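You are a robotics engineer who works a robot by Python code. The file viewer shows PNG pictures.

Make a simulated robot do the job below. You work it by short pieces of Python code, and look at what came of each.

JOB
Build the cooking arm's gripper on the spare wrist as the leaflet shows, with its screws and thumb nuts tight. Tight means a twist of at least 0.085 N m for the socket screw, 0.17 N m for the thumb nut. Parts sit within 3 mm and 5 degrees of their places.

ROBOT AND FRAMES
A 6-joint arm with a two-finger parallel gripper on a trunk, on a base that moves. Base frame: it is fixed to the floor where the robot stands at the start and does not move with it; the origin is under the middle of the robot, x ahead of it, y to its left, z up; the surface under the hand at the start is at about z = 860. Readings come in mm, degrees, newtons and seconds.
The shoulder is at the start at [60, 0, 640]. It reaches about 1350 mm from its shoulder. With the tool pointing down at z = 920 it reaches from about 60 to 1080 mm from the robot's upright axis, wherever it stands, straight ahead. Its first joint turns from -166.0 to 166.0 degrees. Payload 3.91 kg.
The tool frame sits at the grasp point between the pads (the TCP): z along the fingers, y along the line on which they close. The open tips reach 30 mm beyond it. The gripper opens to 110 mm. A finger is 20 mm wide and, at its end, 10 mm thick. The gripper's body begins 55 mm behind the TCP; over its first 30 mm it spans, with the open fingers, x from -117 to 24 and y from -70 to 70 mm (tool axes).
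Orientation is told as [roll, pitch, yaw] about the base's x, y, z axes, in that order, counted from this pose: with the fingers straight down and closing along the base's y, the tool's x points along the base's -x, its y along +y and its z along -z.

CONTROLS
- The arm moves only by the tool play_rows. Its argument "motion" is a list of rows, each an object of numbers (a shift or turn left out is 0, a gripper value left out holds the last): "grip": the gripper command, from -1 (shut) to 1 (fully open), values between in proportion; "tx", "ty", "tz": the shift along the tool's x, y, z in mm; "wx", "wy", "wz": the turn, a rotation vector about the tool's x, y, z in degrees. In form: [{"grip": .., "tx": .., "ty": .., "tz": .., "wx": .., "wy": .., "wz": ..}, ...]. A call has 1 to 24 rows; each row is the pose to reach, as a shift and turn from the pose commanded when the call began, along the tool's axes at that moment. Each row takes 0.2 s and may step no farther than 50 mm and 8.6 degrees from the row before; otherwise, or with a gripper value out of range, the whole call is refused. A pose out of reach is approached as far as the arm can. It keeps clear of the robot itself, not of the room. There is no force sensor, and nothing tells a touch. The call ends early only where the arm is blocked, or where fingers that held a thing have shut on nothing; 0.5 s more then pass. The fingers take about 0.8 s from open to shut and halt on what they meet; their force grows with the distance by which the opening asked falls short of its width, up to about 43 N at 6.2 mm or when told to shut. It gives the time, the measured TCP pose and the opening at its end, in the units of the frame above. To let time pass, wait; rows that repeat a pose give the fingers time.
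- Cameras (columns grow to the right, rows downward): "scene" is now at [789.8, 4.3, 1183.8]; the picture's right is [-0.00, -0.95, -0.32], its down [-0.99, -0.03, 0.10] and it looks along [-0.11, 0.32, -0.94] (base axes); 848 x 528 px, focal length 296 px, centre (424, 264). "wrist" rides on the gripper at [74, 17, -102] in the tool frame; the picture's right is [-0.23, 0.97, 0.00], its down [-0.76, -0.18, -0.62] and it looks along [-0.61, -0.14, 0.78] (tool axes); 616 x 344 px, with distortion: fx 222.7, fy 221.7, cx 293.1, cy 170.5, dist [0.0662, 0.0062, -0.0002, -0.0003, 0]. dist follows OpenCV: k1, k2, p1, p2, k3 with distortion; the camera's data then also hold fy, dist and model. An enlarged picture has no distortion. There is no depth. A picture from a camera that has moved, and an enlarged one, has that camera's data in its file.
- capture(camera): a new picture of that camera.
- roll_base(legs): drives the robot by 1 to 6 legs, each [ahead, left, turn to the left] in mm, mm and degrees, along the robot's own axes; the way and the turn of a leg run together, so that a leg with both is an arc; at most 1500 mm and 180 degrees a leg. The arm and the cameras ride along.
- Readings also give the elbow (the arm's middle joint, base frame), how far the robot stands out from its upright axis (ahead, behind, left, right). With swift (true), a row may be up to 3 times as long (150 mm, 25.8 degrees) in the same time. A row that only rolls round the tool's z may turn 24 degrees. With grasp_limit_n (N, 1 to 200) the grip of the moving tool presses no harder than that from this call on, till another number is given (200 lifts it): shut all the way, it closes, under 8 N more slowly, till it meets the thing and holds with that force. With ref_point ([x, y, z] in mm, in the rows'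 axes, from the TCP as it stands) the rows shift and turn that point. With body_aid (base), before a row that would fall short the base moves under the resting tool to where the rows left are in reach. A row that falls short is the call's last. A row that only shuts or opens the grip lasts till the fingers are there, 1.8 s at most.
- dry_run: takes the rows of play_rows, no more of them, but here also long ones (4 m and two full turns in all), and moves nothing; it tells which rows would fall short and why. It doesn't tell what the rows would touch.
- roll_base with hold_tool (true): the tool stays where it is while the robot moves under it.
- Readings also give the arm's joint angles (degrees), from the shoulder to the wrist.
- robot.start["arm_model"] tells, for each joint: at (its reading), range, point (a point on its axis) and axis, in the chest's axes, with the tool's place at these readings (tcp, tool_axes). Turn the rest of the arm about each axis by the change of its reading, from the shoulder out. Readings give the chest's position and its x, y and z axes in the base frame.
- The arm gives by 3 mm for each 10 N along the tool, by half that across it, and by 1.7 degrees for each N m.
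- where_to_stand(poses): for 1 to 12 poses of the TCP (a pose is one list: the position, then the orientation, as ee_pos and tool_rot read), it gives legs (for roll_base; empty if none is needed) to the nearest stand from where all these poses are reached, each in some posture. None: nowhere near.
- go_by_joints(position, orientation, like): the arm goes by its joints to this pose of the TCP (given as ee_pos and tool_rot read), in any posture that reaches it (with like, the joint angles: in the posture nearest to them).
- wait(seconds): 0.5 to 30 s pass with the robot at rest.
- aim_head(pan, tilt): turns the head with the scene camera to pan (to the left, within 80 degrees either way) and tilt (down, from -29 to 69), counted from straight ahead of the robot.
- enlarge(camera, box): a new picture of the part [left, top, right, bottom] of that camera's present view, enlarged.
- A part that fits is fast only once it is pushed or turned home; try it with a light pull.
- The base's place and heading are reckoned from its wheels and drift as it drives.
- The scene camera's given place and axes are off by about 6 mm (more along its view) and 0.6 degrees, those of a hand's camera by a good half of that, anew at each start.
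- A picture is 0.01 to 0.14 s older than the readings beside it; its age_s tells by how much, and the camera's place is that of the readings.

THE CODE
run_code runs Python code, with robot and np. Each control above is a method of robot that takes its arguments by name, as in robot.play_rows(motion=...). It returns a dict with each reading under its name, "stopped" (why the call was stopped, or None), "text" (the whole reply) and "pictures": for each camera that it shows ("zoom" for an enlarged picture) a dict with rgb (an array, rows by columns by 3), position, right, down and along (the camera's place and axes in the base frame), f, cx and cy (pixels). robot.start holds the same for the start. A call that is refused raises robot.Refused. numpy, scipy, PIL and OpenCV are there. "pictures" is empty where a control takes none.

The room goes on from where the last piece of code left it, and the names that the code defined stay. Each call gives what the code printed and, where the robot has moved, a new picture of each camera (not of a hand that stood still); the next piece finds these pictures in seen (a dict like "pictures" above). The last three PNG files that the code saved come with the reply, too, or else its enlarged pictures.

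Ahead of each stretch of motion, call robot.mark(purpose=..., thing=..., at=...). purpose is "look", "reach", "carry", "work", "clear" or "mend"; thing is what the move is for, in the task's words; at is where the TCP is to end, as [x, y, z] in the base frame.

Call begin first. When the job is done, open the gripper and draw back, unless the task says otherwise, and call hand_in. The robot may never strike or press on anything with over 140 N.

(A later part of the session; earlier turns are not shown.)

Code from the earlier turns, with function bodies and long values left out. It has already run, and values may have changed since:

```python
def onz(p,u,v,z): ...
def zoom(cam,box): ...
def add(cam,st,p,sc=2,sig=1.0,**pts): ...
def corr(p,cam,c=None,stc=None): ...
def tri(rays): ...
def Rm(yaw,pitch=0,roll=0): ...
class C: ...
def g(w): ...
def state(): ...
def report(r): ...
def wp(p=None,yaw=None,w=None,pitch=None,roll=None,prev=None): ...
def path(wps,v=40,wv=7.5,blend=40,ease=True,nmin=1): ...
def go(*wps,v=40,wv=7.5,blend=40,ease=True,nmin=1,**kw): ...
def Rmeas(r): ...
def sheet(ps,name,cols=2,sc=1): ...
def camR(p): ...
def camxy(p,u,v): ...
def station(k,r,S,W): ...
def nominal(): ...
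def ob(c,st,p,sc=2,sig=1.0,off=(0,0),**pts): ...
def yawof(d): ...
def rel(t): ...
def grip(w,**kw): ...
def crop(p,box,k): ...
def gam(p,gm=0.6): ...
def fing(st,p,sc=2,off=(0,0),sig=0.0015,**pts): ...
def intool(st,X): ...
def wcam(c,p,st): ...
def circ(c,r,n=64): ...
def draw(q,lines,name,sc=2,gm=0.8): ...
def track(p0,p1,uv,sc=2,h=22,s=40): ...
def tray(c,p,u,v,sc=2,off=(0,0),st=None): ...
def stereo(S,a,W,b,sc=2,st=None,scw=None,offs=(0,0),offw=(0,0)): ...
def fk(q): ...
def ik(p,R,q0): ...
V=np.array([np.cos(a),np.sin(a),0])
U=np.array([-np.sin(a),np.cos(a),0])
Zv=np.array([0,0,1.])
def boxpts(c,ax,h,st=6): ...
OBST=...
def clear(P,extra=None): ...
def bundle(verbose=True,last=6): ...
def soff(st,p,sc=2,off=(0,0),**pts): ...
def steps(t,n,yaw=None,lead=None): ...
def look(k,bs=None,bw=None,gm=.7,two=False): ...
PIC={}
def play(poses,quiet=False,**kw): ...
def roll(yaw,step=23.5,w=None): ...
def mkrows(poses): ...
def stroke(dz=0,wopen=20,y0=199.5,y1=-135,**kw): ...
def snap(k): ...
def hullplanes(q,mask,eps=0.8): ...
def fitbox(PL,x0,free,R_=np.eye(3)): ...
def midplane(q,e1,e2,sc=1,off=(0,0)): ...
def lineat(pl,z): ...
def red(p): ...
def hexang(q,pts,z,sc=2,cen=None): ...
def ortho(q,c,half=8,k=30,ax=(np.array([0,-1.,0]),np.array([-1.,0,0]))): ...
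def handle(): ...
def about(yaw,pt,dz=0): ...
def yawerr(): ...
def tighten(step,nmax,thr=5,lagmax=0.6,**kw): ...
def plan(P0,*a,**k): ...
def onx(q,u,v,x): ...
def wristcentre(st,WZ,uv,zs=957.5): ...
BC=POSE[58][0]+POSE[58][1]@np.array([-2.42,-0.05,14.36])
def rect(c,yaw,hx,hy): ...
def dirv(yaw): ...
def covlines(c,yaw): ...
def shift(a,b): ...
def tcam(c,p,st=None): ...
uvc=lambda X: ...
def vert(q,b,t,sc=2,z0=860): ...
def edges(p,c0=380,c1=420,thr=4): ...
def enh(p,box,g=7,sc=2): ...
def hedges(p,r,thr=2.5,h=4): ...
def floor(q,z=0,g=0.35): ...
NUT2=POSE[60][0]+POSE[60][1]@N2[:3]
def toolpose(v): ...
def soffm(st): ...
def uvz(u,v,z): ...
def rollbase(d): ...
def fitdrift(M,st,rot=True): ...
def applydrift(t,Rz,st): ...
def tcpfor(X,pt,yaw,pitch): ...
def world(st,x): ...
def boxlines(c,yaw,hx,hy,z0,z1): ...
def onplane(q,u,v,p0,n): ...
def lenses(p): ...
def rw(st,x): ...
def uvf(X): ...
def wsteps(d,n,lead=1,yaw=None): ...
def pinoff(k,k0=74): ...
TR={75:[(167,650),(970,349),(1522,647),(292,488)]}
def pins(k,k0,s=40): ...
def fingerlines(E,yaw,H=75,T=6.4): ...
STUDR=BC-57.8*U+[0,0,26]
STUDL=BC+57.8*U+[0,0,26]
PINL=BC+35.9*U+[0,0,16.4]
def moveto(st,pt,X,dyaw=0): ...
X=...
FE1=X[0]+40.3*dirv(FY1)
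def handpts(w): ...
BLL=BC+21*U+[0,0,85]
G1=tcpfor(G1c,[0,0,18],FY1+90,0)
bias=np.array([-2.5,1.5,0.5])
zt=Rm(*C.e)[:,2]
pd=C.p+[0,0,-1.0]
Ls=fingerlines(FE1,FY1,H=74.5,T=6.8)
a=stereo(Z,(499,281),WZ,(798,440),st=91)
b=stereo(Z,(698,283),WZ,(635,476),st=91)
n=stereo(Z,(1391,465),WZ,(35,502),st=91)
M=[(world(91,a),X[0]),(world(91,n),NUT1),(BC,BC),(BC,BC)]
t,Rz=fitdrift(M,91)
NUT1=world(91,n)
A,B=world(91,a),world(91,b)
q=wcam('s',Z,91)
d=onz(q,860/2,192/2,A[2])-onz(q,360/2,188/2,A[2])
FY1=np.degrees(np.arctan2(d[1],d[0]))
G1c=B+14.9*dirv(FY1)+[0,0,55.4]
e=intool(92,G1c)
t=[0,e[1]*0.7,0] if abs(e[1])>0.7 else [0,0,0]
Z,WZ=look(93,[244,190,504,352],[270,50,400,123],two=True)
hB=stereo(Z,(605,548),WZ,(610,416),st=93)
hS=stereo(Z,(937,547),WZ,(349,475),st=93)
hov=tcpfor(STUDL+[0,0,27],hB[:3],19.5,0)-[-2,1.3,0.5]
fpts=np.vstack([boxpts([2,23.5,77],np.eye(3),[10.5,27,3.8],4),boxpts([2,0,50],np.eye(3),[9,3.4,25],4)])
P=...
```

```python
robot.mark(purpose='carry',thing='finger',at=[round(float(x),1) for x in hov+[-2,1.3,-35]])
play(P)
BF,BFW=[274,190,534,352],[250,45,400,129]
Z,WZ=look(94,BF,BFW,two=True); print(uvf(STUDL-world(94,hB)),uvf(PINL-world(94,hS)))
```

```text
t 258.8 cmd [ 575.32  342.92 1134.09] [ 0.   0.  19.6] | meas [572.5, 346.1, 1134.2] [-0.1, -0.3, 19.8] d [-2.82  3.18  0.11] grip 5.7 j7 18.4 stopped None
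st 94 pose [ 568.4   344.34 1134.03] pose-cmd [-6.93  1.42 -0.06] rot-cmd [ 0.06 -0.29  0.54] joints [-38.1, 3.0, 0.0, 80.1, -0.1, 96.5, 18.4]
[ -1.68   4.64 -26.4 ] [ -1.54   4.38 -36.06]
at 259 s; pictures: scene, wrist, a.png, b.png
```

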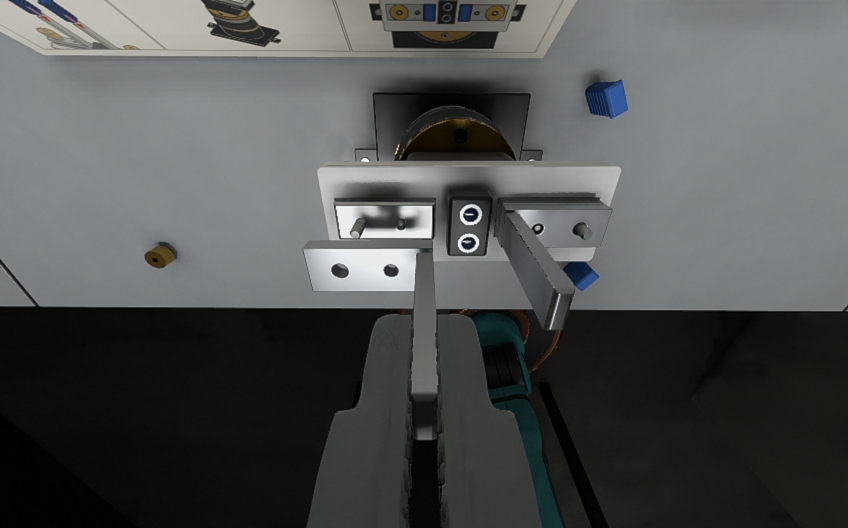

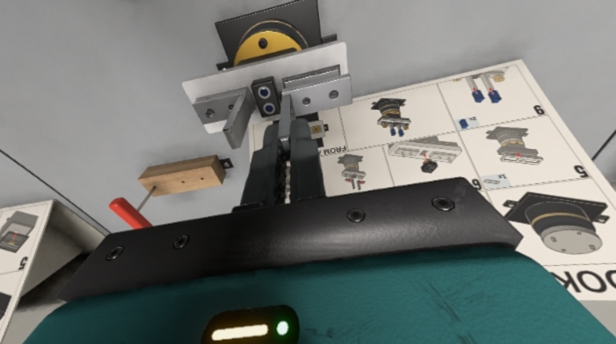

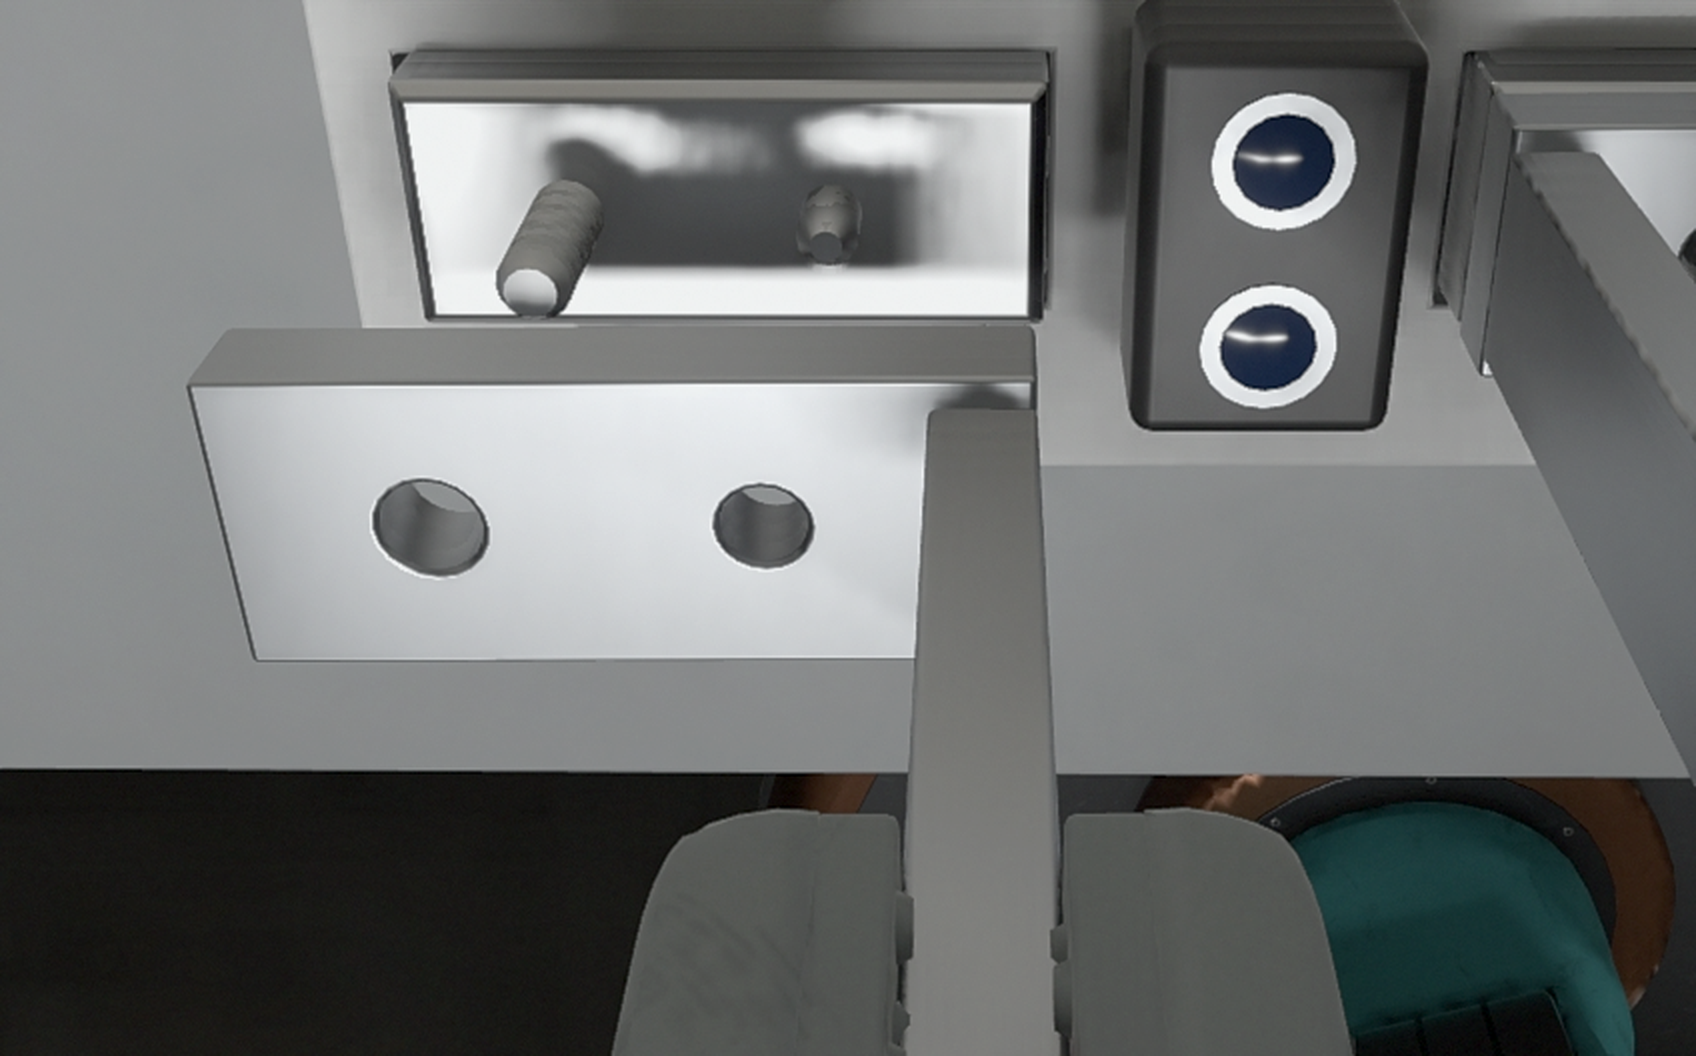

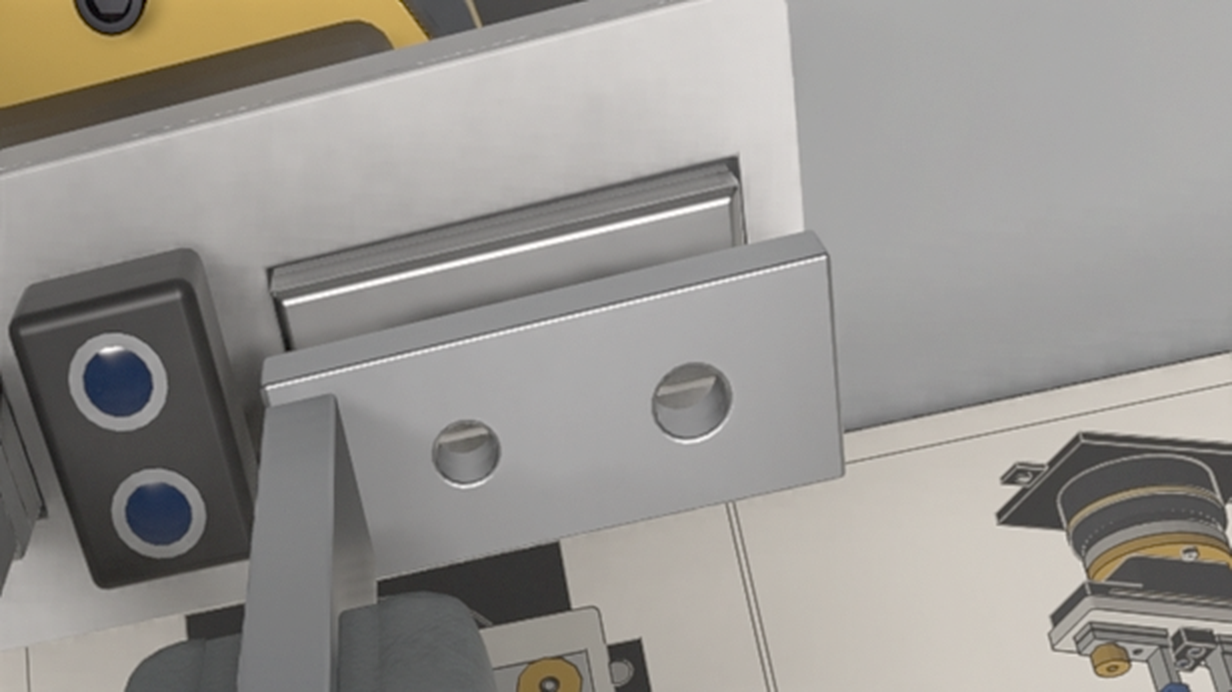

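```python
la=stereo(Z,(1284,162),WZ,(159,513),st=94); lb=stereo(Z,(1268,347),WZ,(118,382),st=94); LC=world(94,(la+lb)/2)
hB=stereo(Z,(430,528),WZ,(692,403),st=94); hS=stereo(Z,(763,526),WZ,(466,454),st=94); print(la,lb,hB,hS,LC)
q=wcam('s',Z,94); sL=onz(q,265,146.5,LC[2]+7.6); pL=onz(q,413,123.5,LC[2]-1.93); print(uvf(sL-LC),uvf(pL-LC)); print(uvf(sL-world(94,hB)),uvf(pL-world(94,hS)))
d=onz(q,190/2,385/2,world(94,hB)[2])-onz(q,1033/2,381/2,world(94,hB)[2]); d2=onz(q,404/2,102/2,LC[2]-8.5)-onz(q,1032/2,103/2,LC[2]-8.5); dy=np.degrees(np.arctan2(d2[1],d2[0])-np.arctan2(d[1],d[0])); print(dy)
Z94p=zoom('scene',[540,55,681,143]); Z94r=zoom('scene',[440,180,690,336]); WZ94r=zoom('wrist',[170,75,310,153])
tg=moveto(94,hB,sL+[0,0,10],dy); tg[:2]=C.p[:2]+(tg-C.p)[:2]*0.7; print(uvf(tg-C.p))
play(wsteps(uvf(tg-C.p),4,lead=2,yaw=C.e[0]+dy))
Z,WZ=look(95,BF,BFW,two=True); print(uvf(sL-world(95,hB)),uvf(pL-world(95,hS)))
```

```text
[ -9.2  -23.5  107.06   0.21] [  6.81 -23.43 106.93   0.11] [ 2.83 36.43 73.25  0.22] [ 2.79 14.39 73.27  0.11] [ 578.15  322.84 1027.06]
[57.87  0.02  7.6 ] [35.94 -0.21 -1.93]
[ -2.01   4.89 -26.08] [ -1.89   4.38 -35.61]
-0.41241511928562913
[ -1.42   3.24 -16.08]
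t 260.1 cmd [ 578.85  342.66 1118.01] [ 0.    0.   19.19] | meas [579.3, 344.9, 1120.4] [-0.1, -0.2, 19.2] d [0.45 2.24 2.39] grip 5.7 j7 18.6 stopped None
st 95 pose [ 573.99  343.54 1120.62] pose-cmd [-4.86  0.88  2.61] rot-cmd [ 0.02 -0.23  0.43] joints [-37.8, 3.2, 0.0, 81.3, -0.2, 95.1, 18.6]
[  0.6   -0.36 -12.66] [  0.71  -0.67 -22.2 ]
at 260 s; pictures: scene, wrist, a.png, b.png
```

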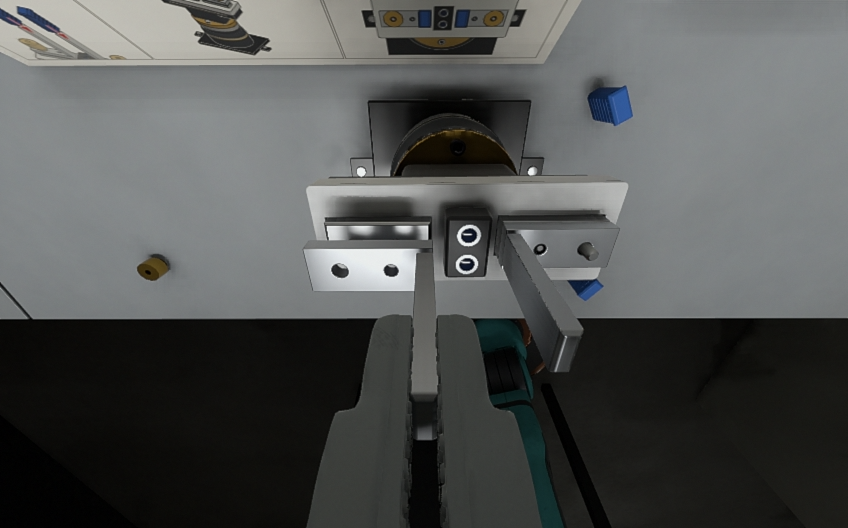

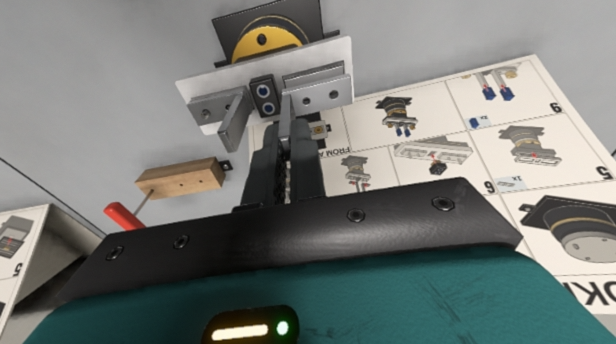

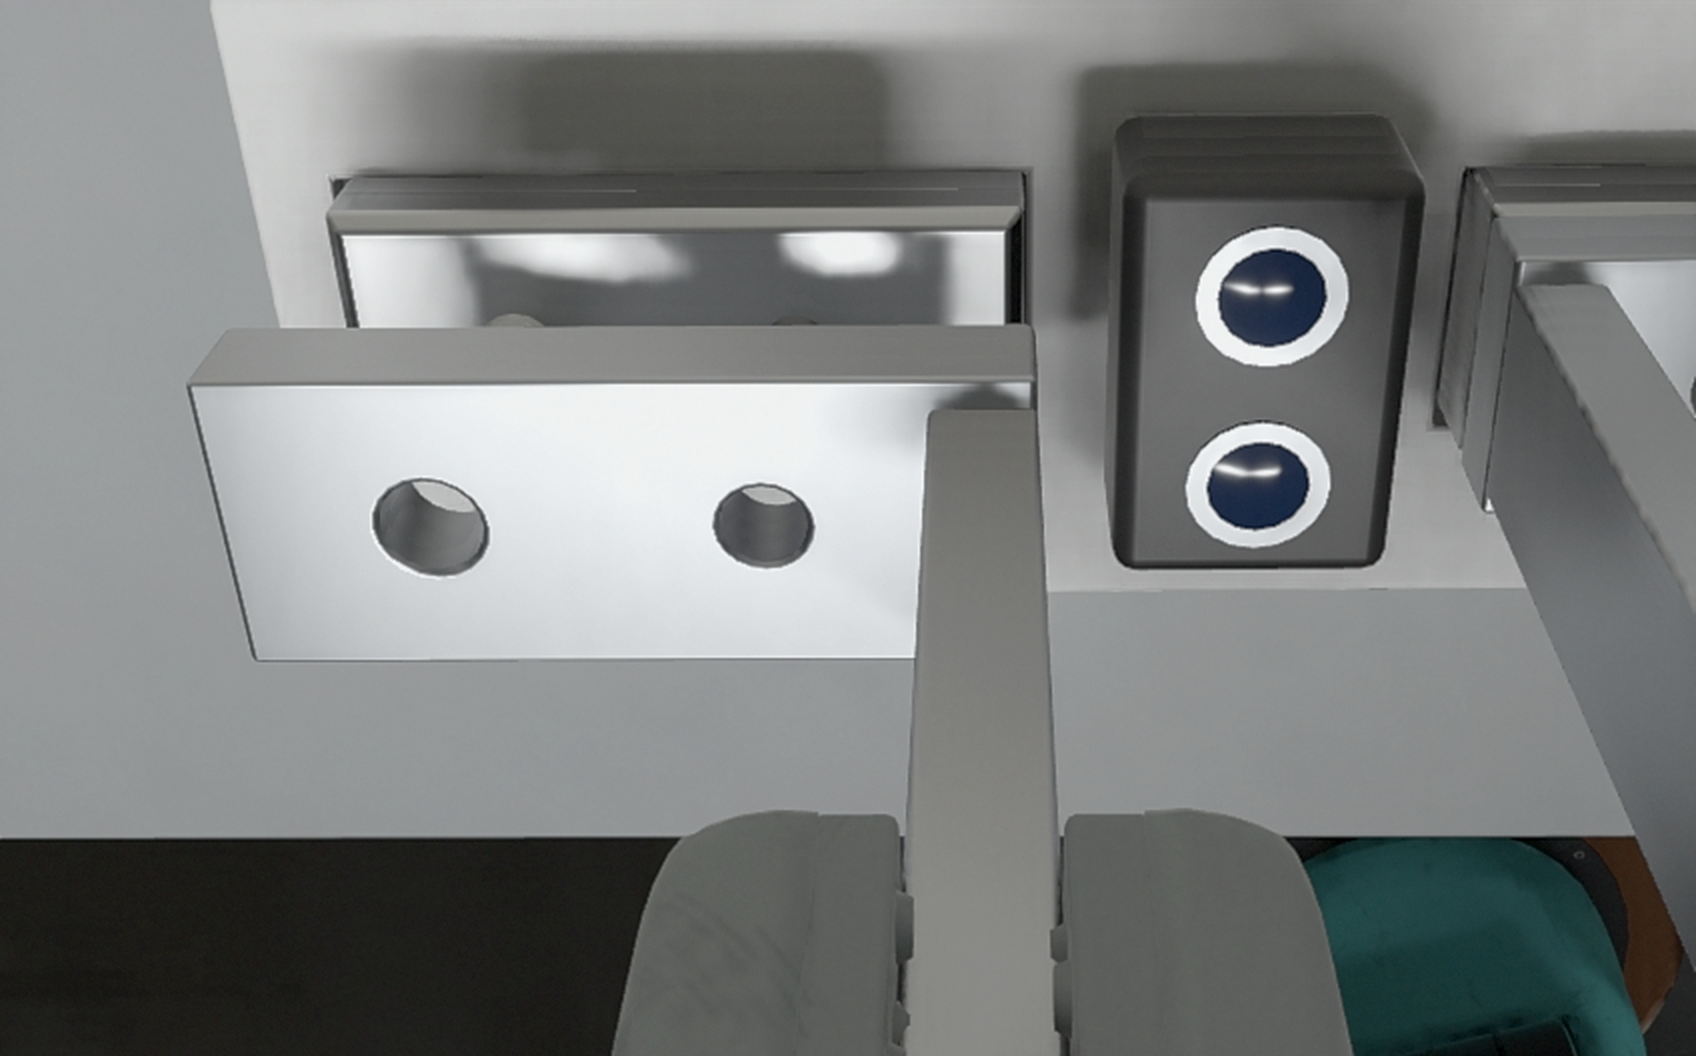

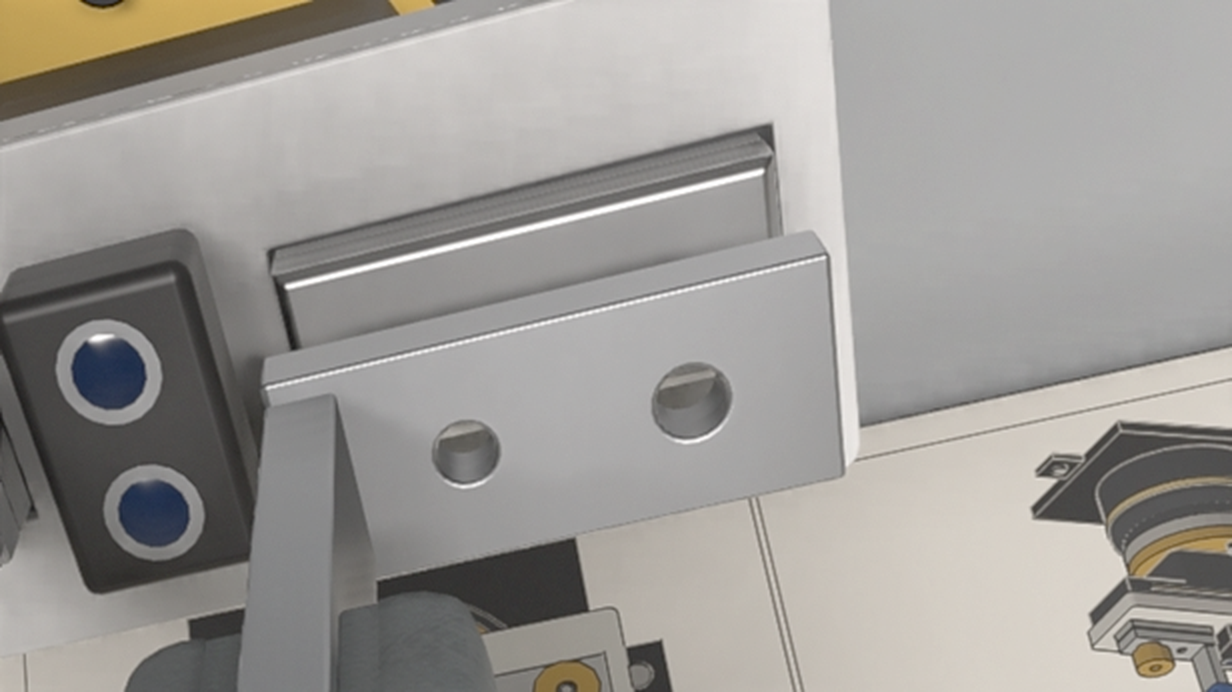

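```python
TR[95]=[(1272,298),(154,513),(1258,486),(109,372)]
def lensoff(k,k0=None,s=40):
    Z,WZ=PIC[k][2:]
    if k0: Z0,W0=PIC[k0][2:]; t=TR[k0]; TR[k]=[track(Z0,Z,t[0],h=42,s=s),track(W0,WZ,t[1],h=28,s=20),track(Z0,Z,t[2],h=42,s=s),track(W0,WZ,t[3],h=28,s=20)]
    t=TR[k]; a=stereo(Z,t[0],WZ,t[1],st=k); b=stereo(Z,t[2],WZ,t[3],st=k); e=uvf(world(k,(a+b)/2)+(sL-LC)-world(k,hB)); print('e',e,a[3],b[3]); return e
e=lensoff(95)
play(wsteps([e[0]*0.6,e[1]*0.6,-4],2)); Z,WZ=look(96,BF,BFW); e=lensoff(96,95); print(uvf(sL-world(96,hB)))
```

```text
e [  0.11  -1.06 -12.76] 0.12416414747932965 0.12364521929221488
t 260.8 cmd [ 578.23  342.51 1114.01] [ 0.    0.   19.19] | meas [577.7, 345.4, 1114.7] [-0.1, -0.2, 19.2] d [-0.53  2.89  0.69] grip 5.7 j7 18.6 stopped None
st 96 pose [ 573.6   344.04 1115.24] pose-cmd [-4.63  1.53  1.23] rot-cmd [ 0.02 -0.21  0.44] joints [-37.7, 3.1, 0.0, 81.9, -0.2, 94.7, 18.6]
a.png cell 900 600
e [ 0.37 -0.3  -8.28] 0.1070098408534737 0.13807770936328012
[ 0.01 -0.13 -7.29]
at 261 s; pictures: scene, wrist, a.png
```

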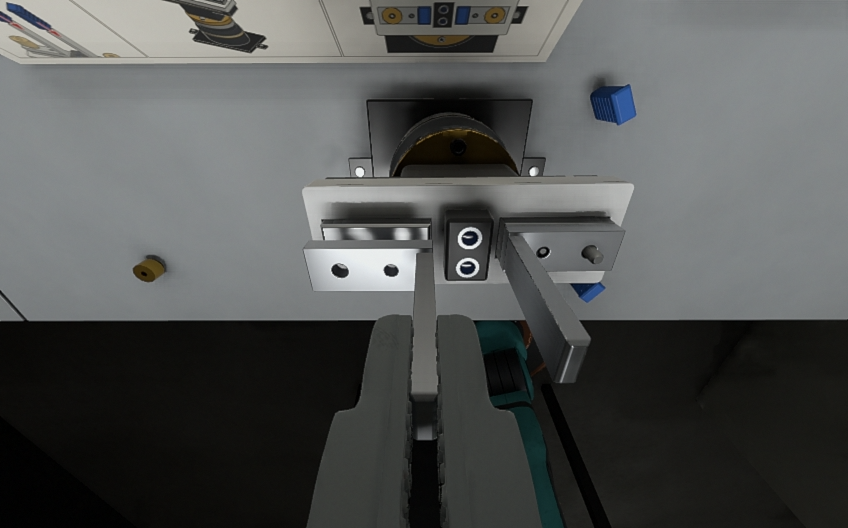

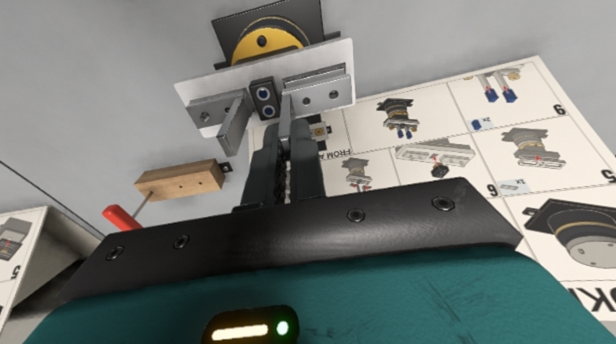

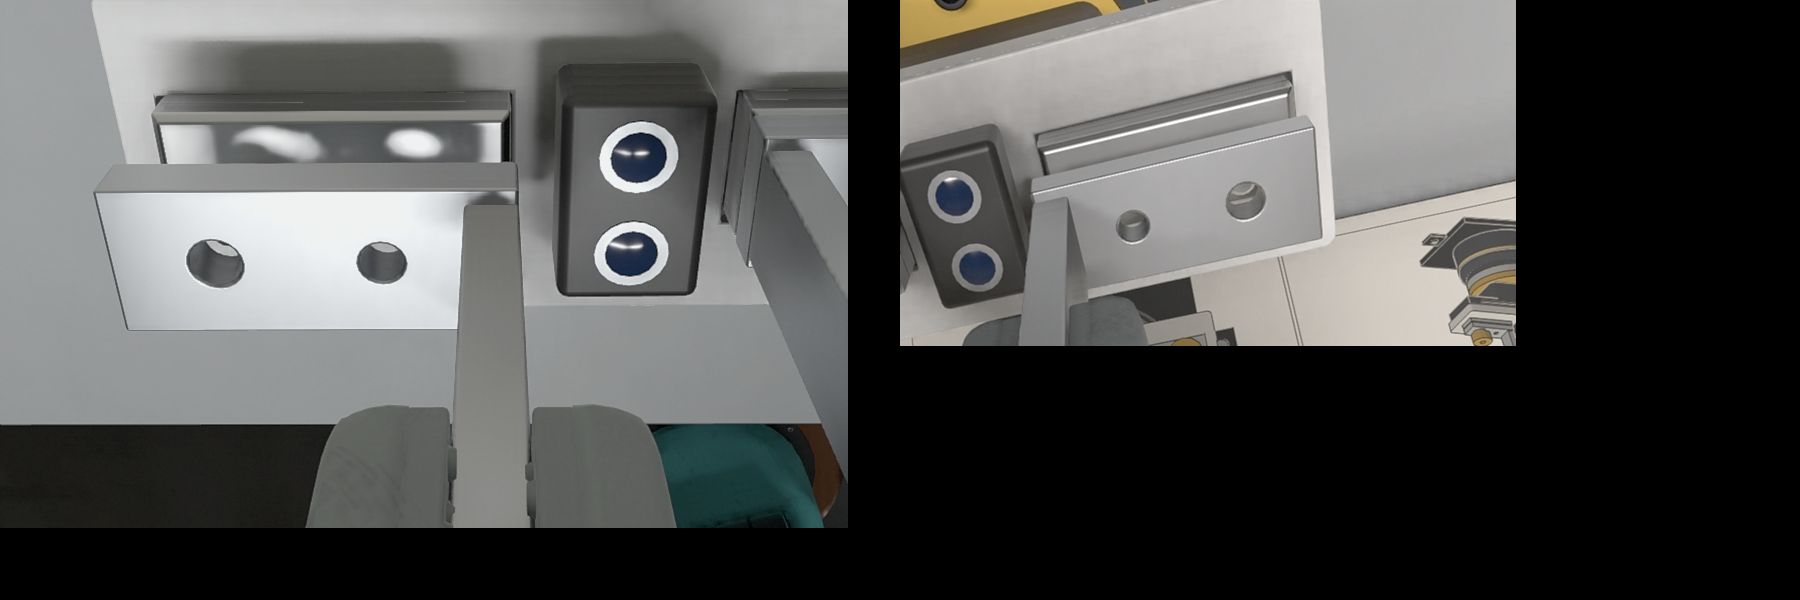

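```python
play(wsteps([0.1,-0.2,-6],3)); snap(97); e=uvf(sL-world(97,hB)); print(e)
if e[2]>-3:
    play(wsteps([0,0,-(8.4-e[2])-5],5))
Z,WZ=look(98,BF,BFW); print(uvf(sL-world(98,hB)))
```

```text
t 261.8 cmd [ 578.01  342.53 1108.01] [ 0.    0.   19.19] | meas [578.3, 344.8, 1111.1] [0.0, -0.2, 19.2] d [0.29 2.27 3.09] grip 5.7 j7 18.6 stopped None
st 97 pose [ 572.92  343.21 1110.58] pose-cmd [-5.09  0.67  2.57] rot-cmd [ 0.07 -0.22  0.4 ] joints [-37.7, 2.9, 0.0, 82.7, -0.1, 94.0, 18.6]
[ 0.5   0.74 -2.66]
t 263.1 cmd [ 578.01  342.53 1091.95] [ 0.    0.   19.19] | meas [579.4, 344.5, 1099.0] [0.2, -0.2, 19.3] d [1.39 1.97 7.05] grip 5.7 j7 18.5 stopped None
st 98 pose [ 573.67  343.26 1098.7 ] pose-cmd [-4.34  0.73  6.74] rot-cmd [ 0.26 -0.17  0.46] joints [-37.7, 2.8, 0.0, 84.0, 0.1, 92.7, 18.5]
a.png cell 900 600
[0.45 0.03 9.1 ]
at 263 s; pictures: scene, wrist, a.png
```

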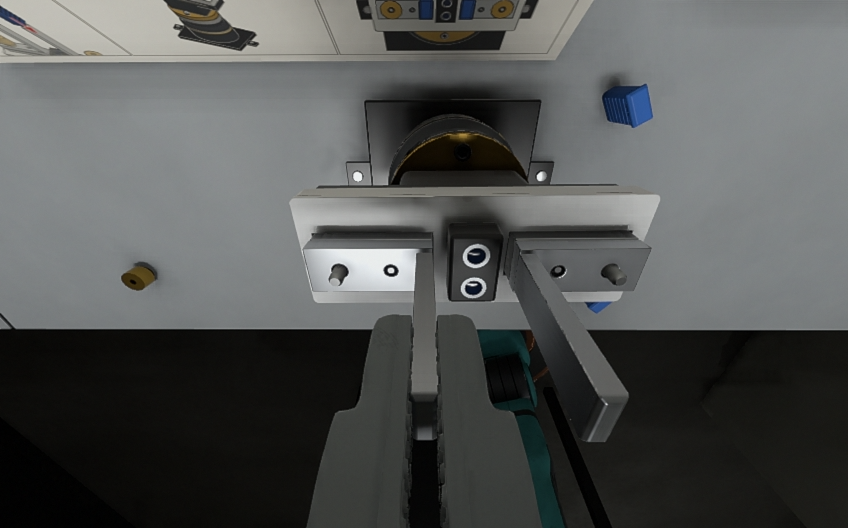

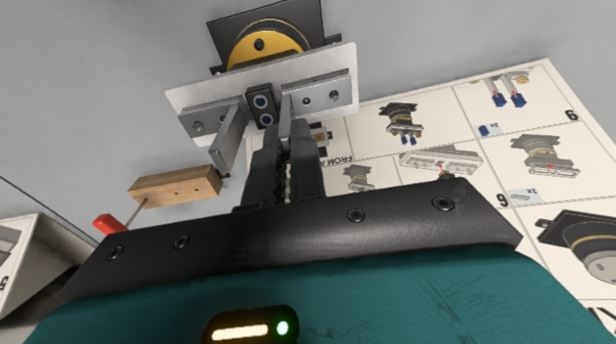

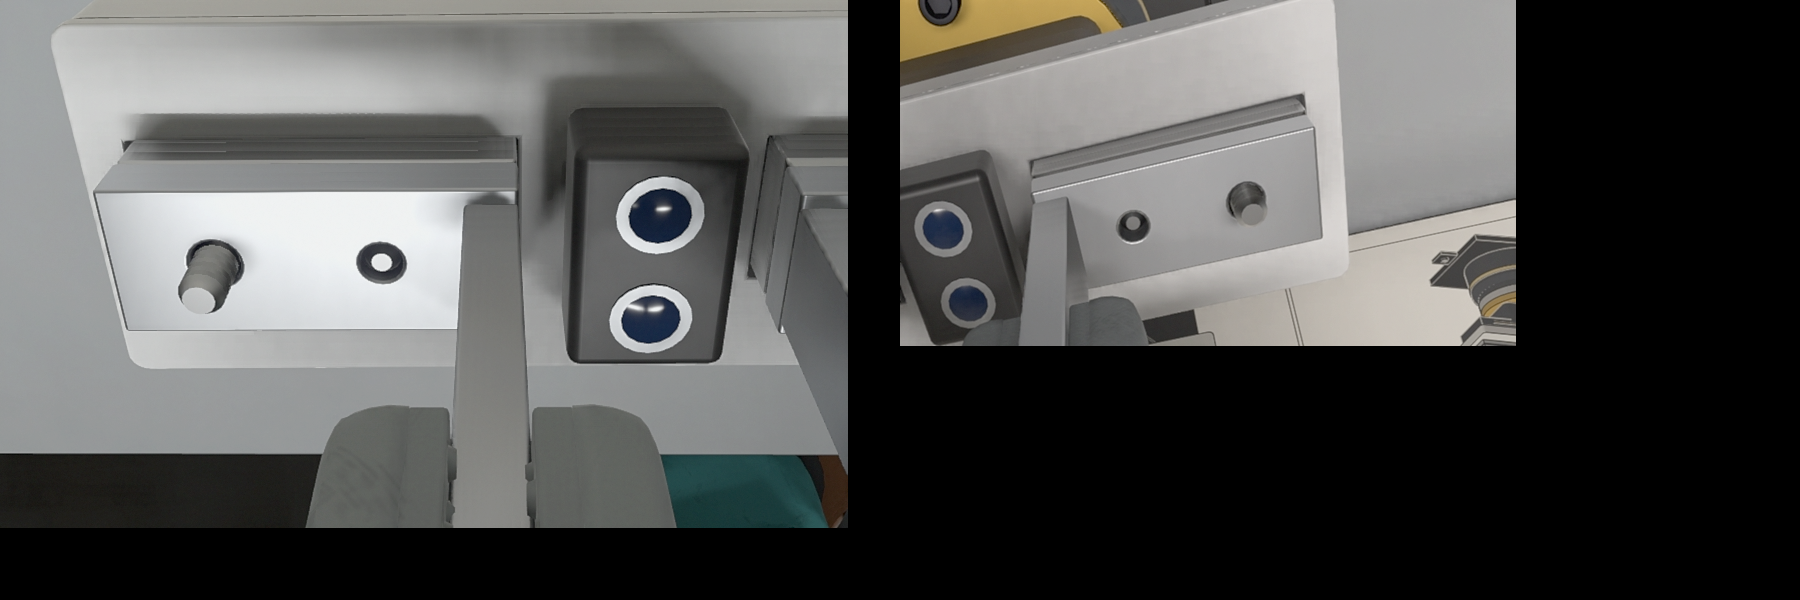

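```python
Z98r=zoom('scene',[490,215,670,327]); WZ98r=zoom('wrist',[170,85,300,158]); Z98b=zoom('scene',[540,370,681,458]); WZ98b=zoom('wrist',[180,125,284,183]); Z98p=zoom('scene',[560,65,701,153])
sheet([gam(Z98r,.7),gam(WZ98r,.7),gam(Z98b,.7),gam(WZ98b,.7)],'a.png')
print(world(98,stereo(Z,(199,300),WZ,(354,213),sc=1,st=98)),world(98,stereo(Z,(382,263),WZ,(233,224),sc=1,st=98)),world(98,hB),world(98,hS))
```

```text
a.png cell 900 600
[ 558.33  377.06 1033.17] [ 566.05  356.14 1024.88] [ 558.97  376.95 1025.55] [ 566.42  356.21 1025.46]
at 263 s; pictures: a.png
```

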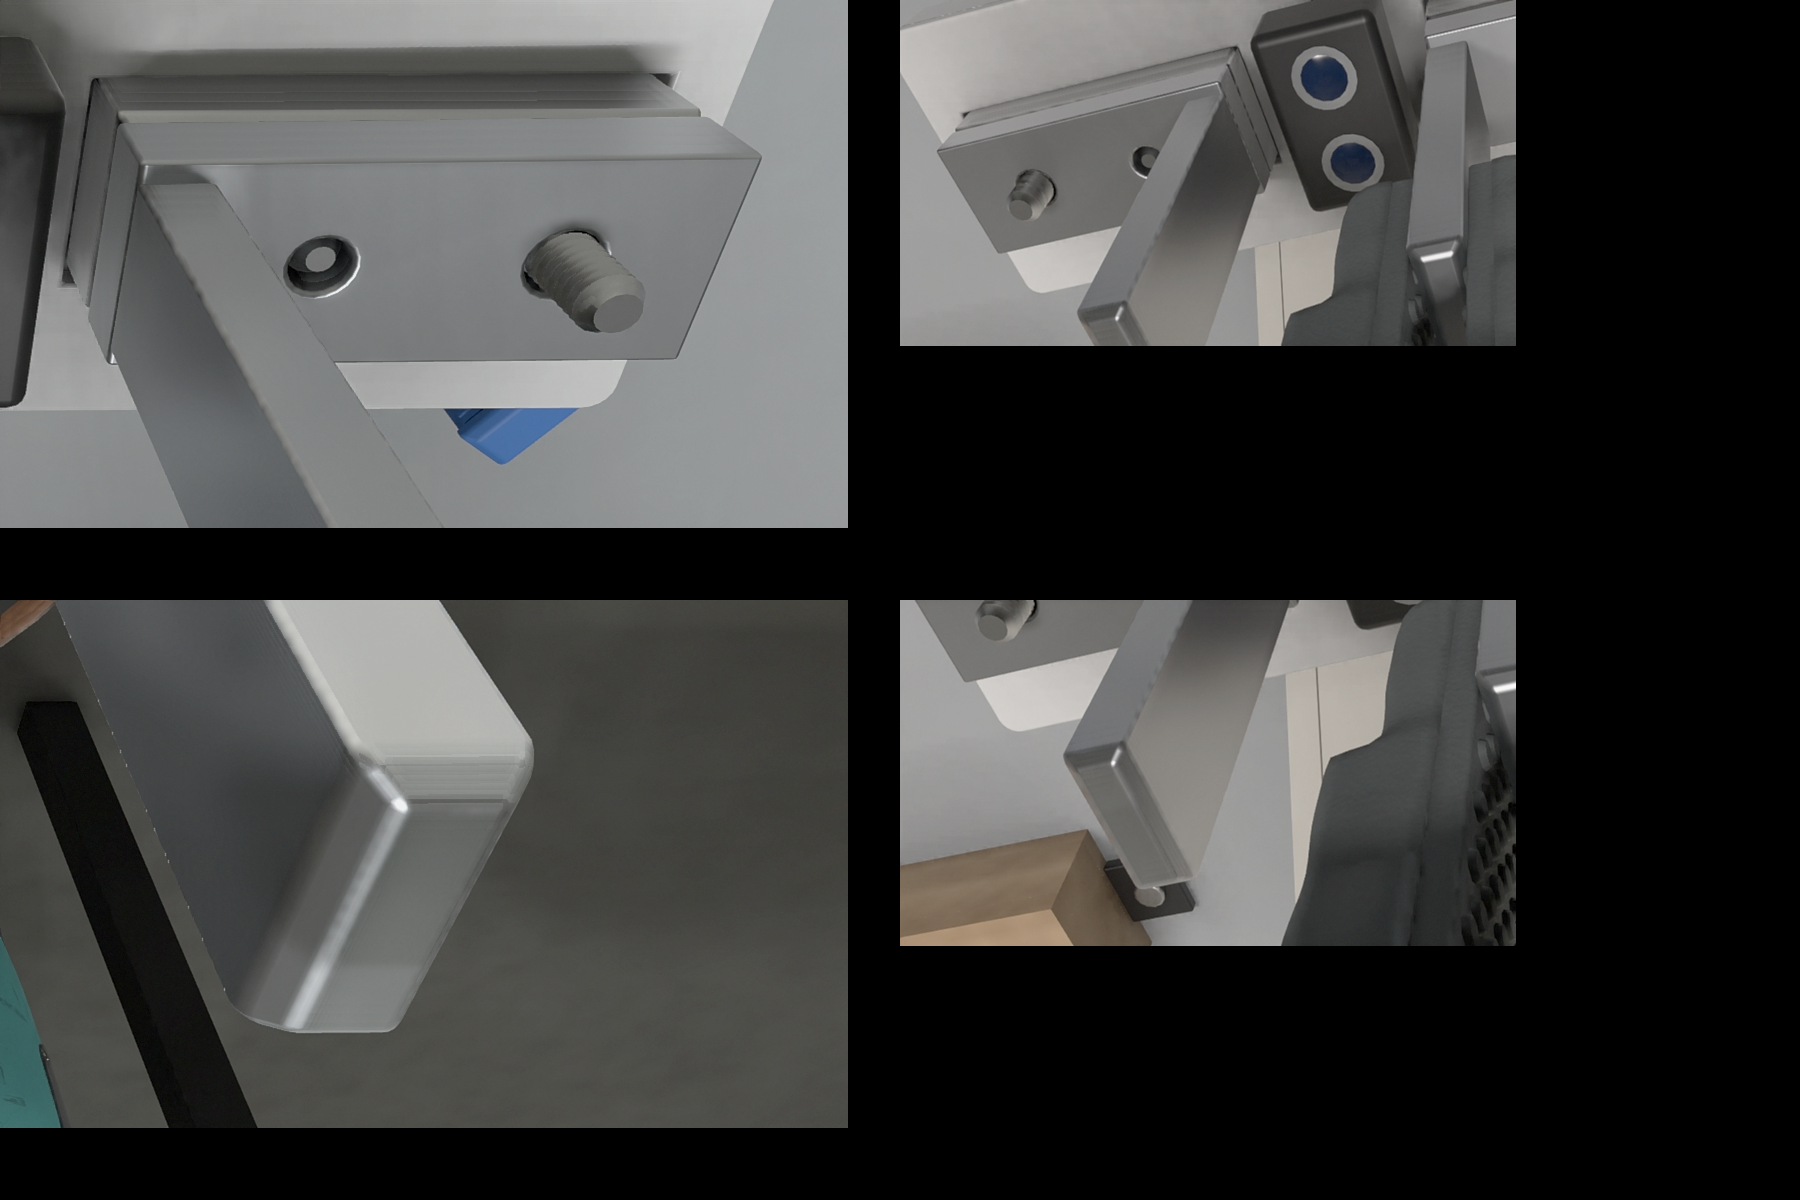

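```python
sR=world(98,stereo(Z98r,(617,313),WZ98r,(120,209),sc=1,st=98)); print(sR,STUDR,sL,STUDL)
print('blade R top',uvf(world(98,stereo(Z98b,(402,318),WZ98b,(230,222),sc=1,st=98))-LC))
OBST['bladeL']=boxpts(BLL-[0,0,34],[U,V,Zv],[3.4,9,34],3)
bias=np.array([-3.5,1.5,1.0]); GN=NUT2+[0,0,18.7]
pd=np.array([*C.p[:2],1096.0])
P=plan([wp(p=pd,w=0),wp(p=pd,w=22),wp(p=pd+[0,0,14],w=22),wp(p=pd+[0,0,38],w=22)],[dict(p=pd+[0,0,48]+25*U,yaw=24),dict(p=GN+[0,0,75]-bias-15*U,yaw=110,w=40),dict(p=GN+[0,0,20]-bias,yaw=116.3)],blend=40,v=46,wv=8.2)
clear(P[3:]); print(np.array([np.append(uvc(q[:3]),q[3:5]) for q in P]).round(0))
robot.mark(purpose='clear',thing='finger',at=[574,343,1136]); play(P[:2],quiet=True)
robot.mark(purpose='reach',thing='thumb nut',at=[round(float(x),1) for x in GN]); play(P[2:])
BN,BNW=[304,215,544,365],[230,85,350,152]
Z,WZ=look(99,BN,BNW,two=True); print(intool(99,NUT2))
```

```text
[ 597.67  267.48 1033.45] [ 596.86  268.72 1034.49] [ 558.85  377.39 1034.66] [ 558.28  377.69 1034.49]
blade R top [-21.91  -0.48  65.1 ]
rows 15 clearance {'leaflet': (116, 0), 'asm': (46, 4), 'bladeR': (18, 0), 'bladeL': (1, 0)}
[[ 130.  659. 1096.   19.    0.]
 [ 130.  659. 1096.   19.    0.]
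 [ 130.  659. 1110.   19.    0.]
 [ 130.  659. 1134.   19.    0.]
 [ 146.  659. 1140.   22.    0.]
 [ 170.  652. 1133.   29.    0.]
 [ 196.  642. 1118.   37.    0.]
 [ 221.  632. 1101.   45.    0.]
 [ 247.  621. 1084.   53.    0.]
 [ 272.  611. 1068.   62.    0.]
 [ 298.  600. 1052.   70.    0.]
 [ 323.  590. 1035.   78.    0.]
 [ 348.  579. 1019.   86.    0.]
 [ 374.  569. 1002.   94.    0.]
 [ 399.  558.  985.  102.    0.]
 [ 423.  550.  959.  111.    0.]
 [ 434.  549.  930.  115.    0.]
 [ 438.  549.  915.  116.    0.]]
t 267.6 cmd [371.17 595.61 915.39] [  0.    0.  116.3] | meas [370.6, 600.1, 917.7] [-0.1, 0.2, 116.3] d [-0.57  4.49  2.31] grip 38.7 j7 -50.5 stopped None
st 99 pose [365.13 597.33 918.02] pose-cmd [-6.04  1.72  2.63] rot-cmd [-0.09 -0.2   0.51] joints [-65.8, 10.4, 0.0, 93.7, -0.3, 75.7, -50.5]
[ 1.22 -2.07 40.34]
at 268 s; pictures: scene, wrist, a.png, b.png
```

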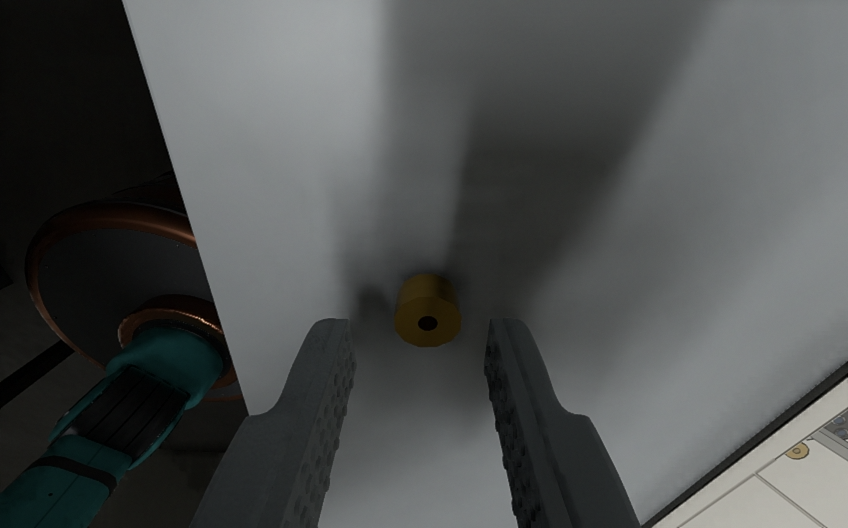

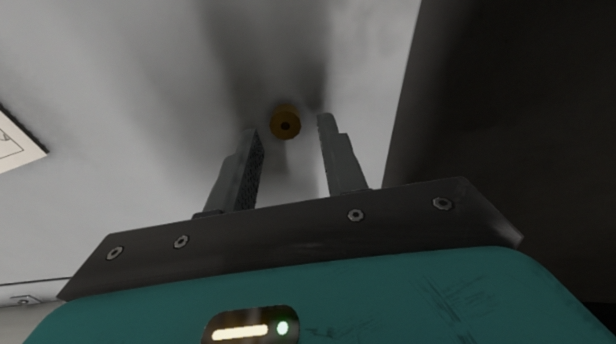

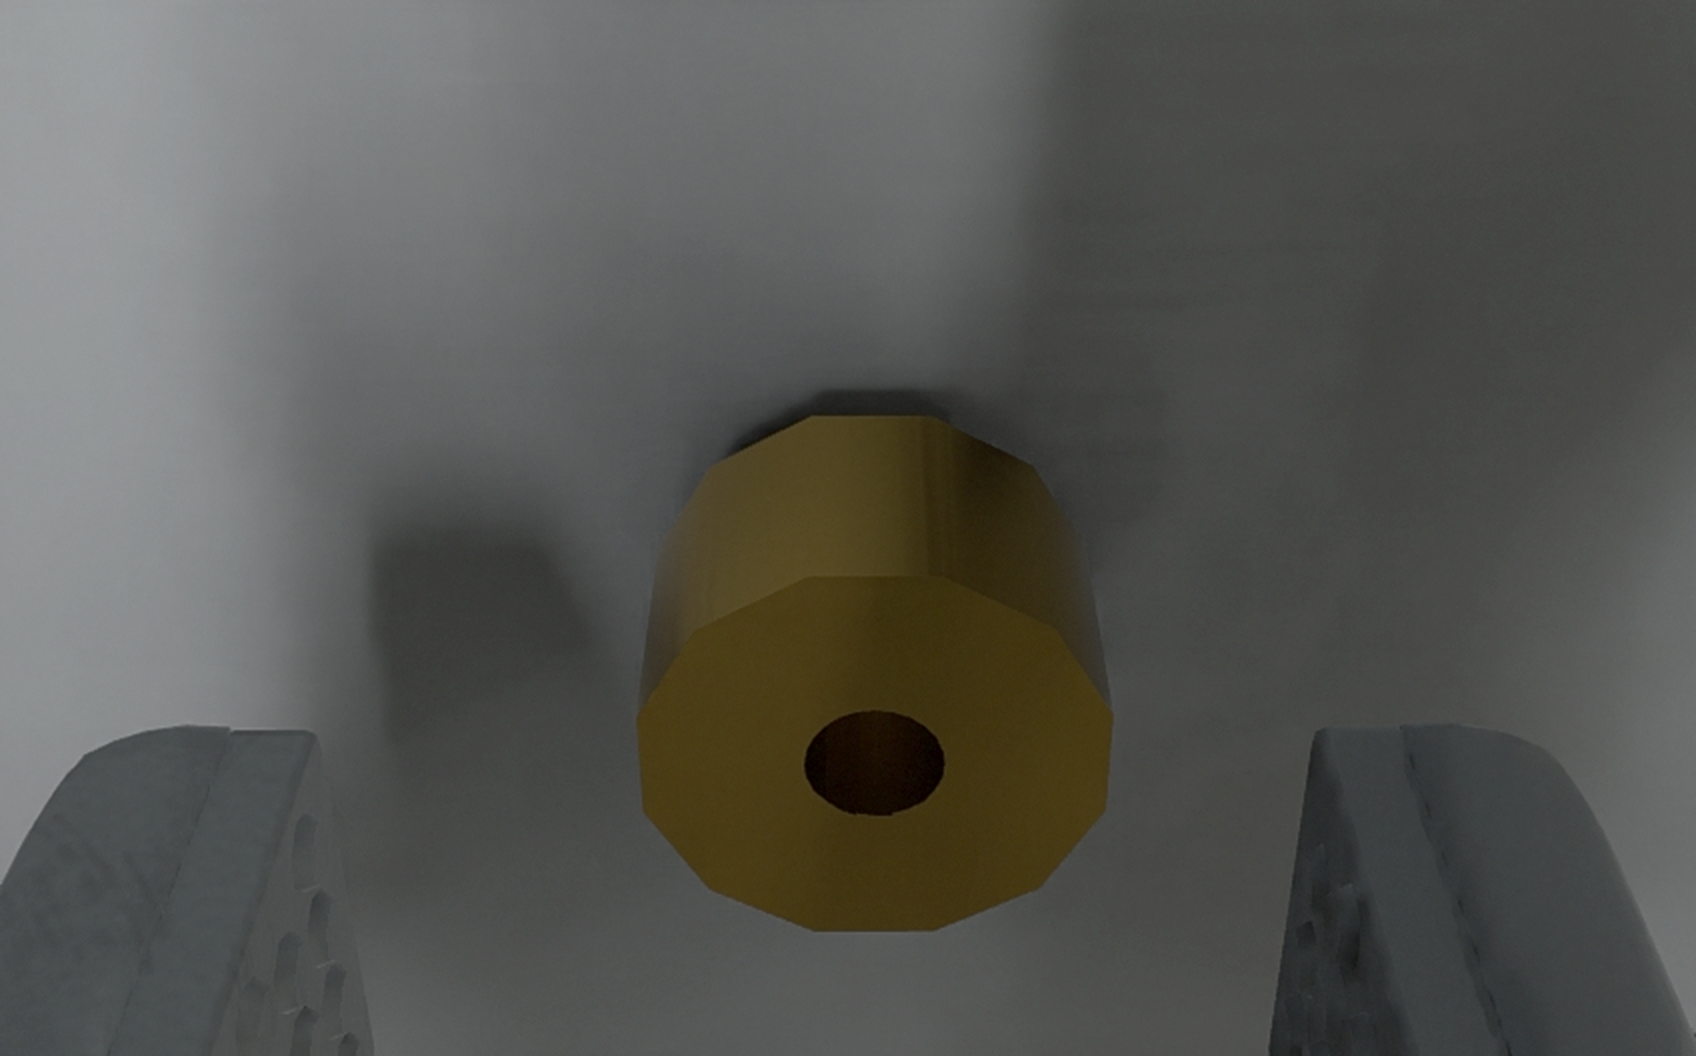

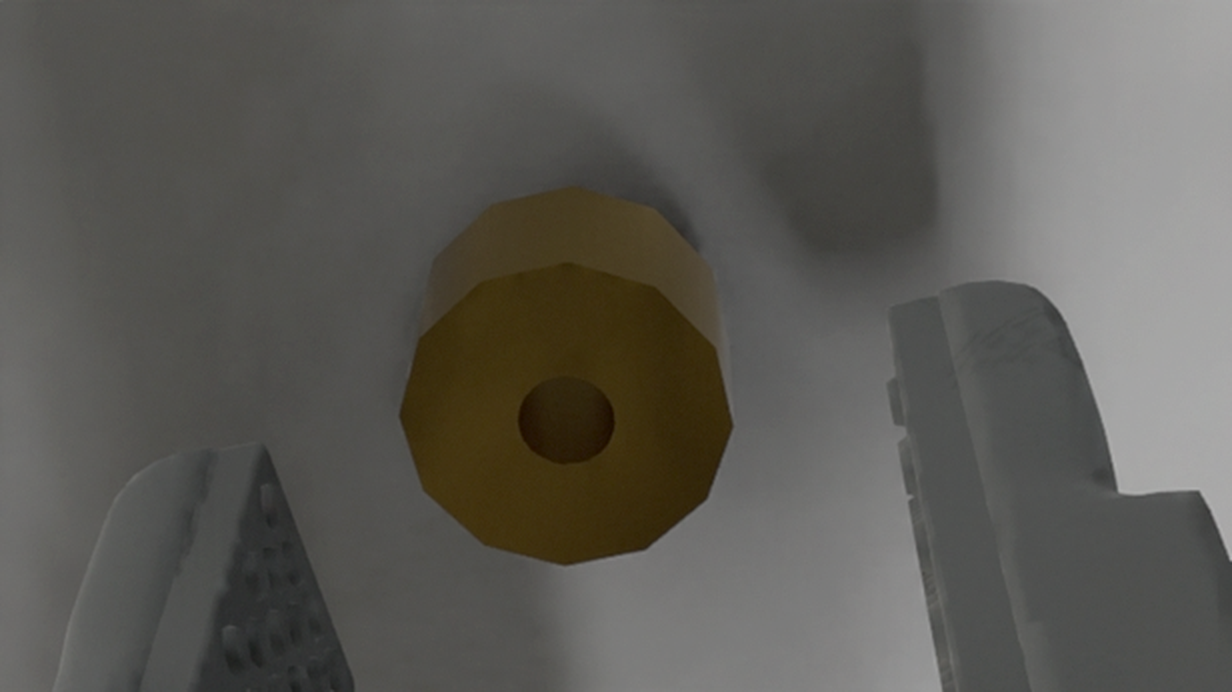

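```python
n=stereo(Z,(874,764),WZ,(566,420),st=99); print(n); NUT2=world(99,n)
play(steps([n[0]*0.5,n[1]*0.5,n[2]-18.9],3,lead=1))
snap(100); e=intool(100,NUT2); print(e)
t=[e[0]*0.7,e[1]*0.6,0] if max(abs(e[:2]))>0.8 else [0,0,0]
play(([wp(p=rel(t),w=30)] if any(t) else [])+[wp(p=rel(t),w=0)],grasp_limit_n=200)
BN,BNW=[304,260,544,410],[230,95,350,162]
Z,WZ=look(101,BN,BNW,two=True)
```

```text
[ 1.54 -2.58 40.12  0.09]
t 268.6 cmd [372.67 595.49 894.17] [  0.    0.  116.3] | meas [373.4, 597.0, 896.0] [-0.1, 0.1, 116.3] d [0.73 1.51 1.83] grip 38.7 j7 -50.7 stopped None
st 100 pose [367.57 594.97 895.89] pose-cmd [-5.11 -0.53  1.72] rot-cmd [-0.05 -0.14  0.45] joints [-65.5, 10.7, 0.0, 95.6, -0.2, 73.4, -50.7]
[-1.58 -1.54 17.98]
t 269.3 cmd [373.01 596.89 894.17] [  0.    0.  116.3] | meas [374.1, 599.5, 897.0] [-0.1, 0.1, 116.3] d [1.09 2.61 2.83] grip 20.8 j7 -50.7 stopped None
st 101 pose [368.24 597.11 896.83] pose-cmd [-4.77  0.21  2.65] rot-cmd [-0.04 -0.11  0.44] joints [-65.6, 10.9, 0.0, 95.3, -0.2, 73.6, -50.7]
at 269 s; pictures: scene, wrist, a.png, b.png
```

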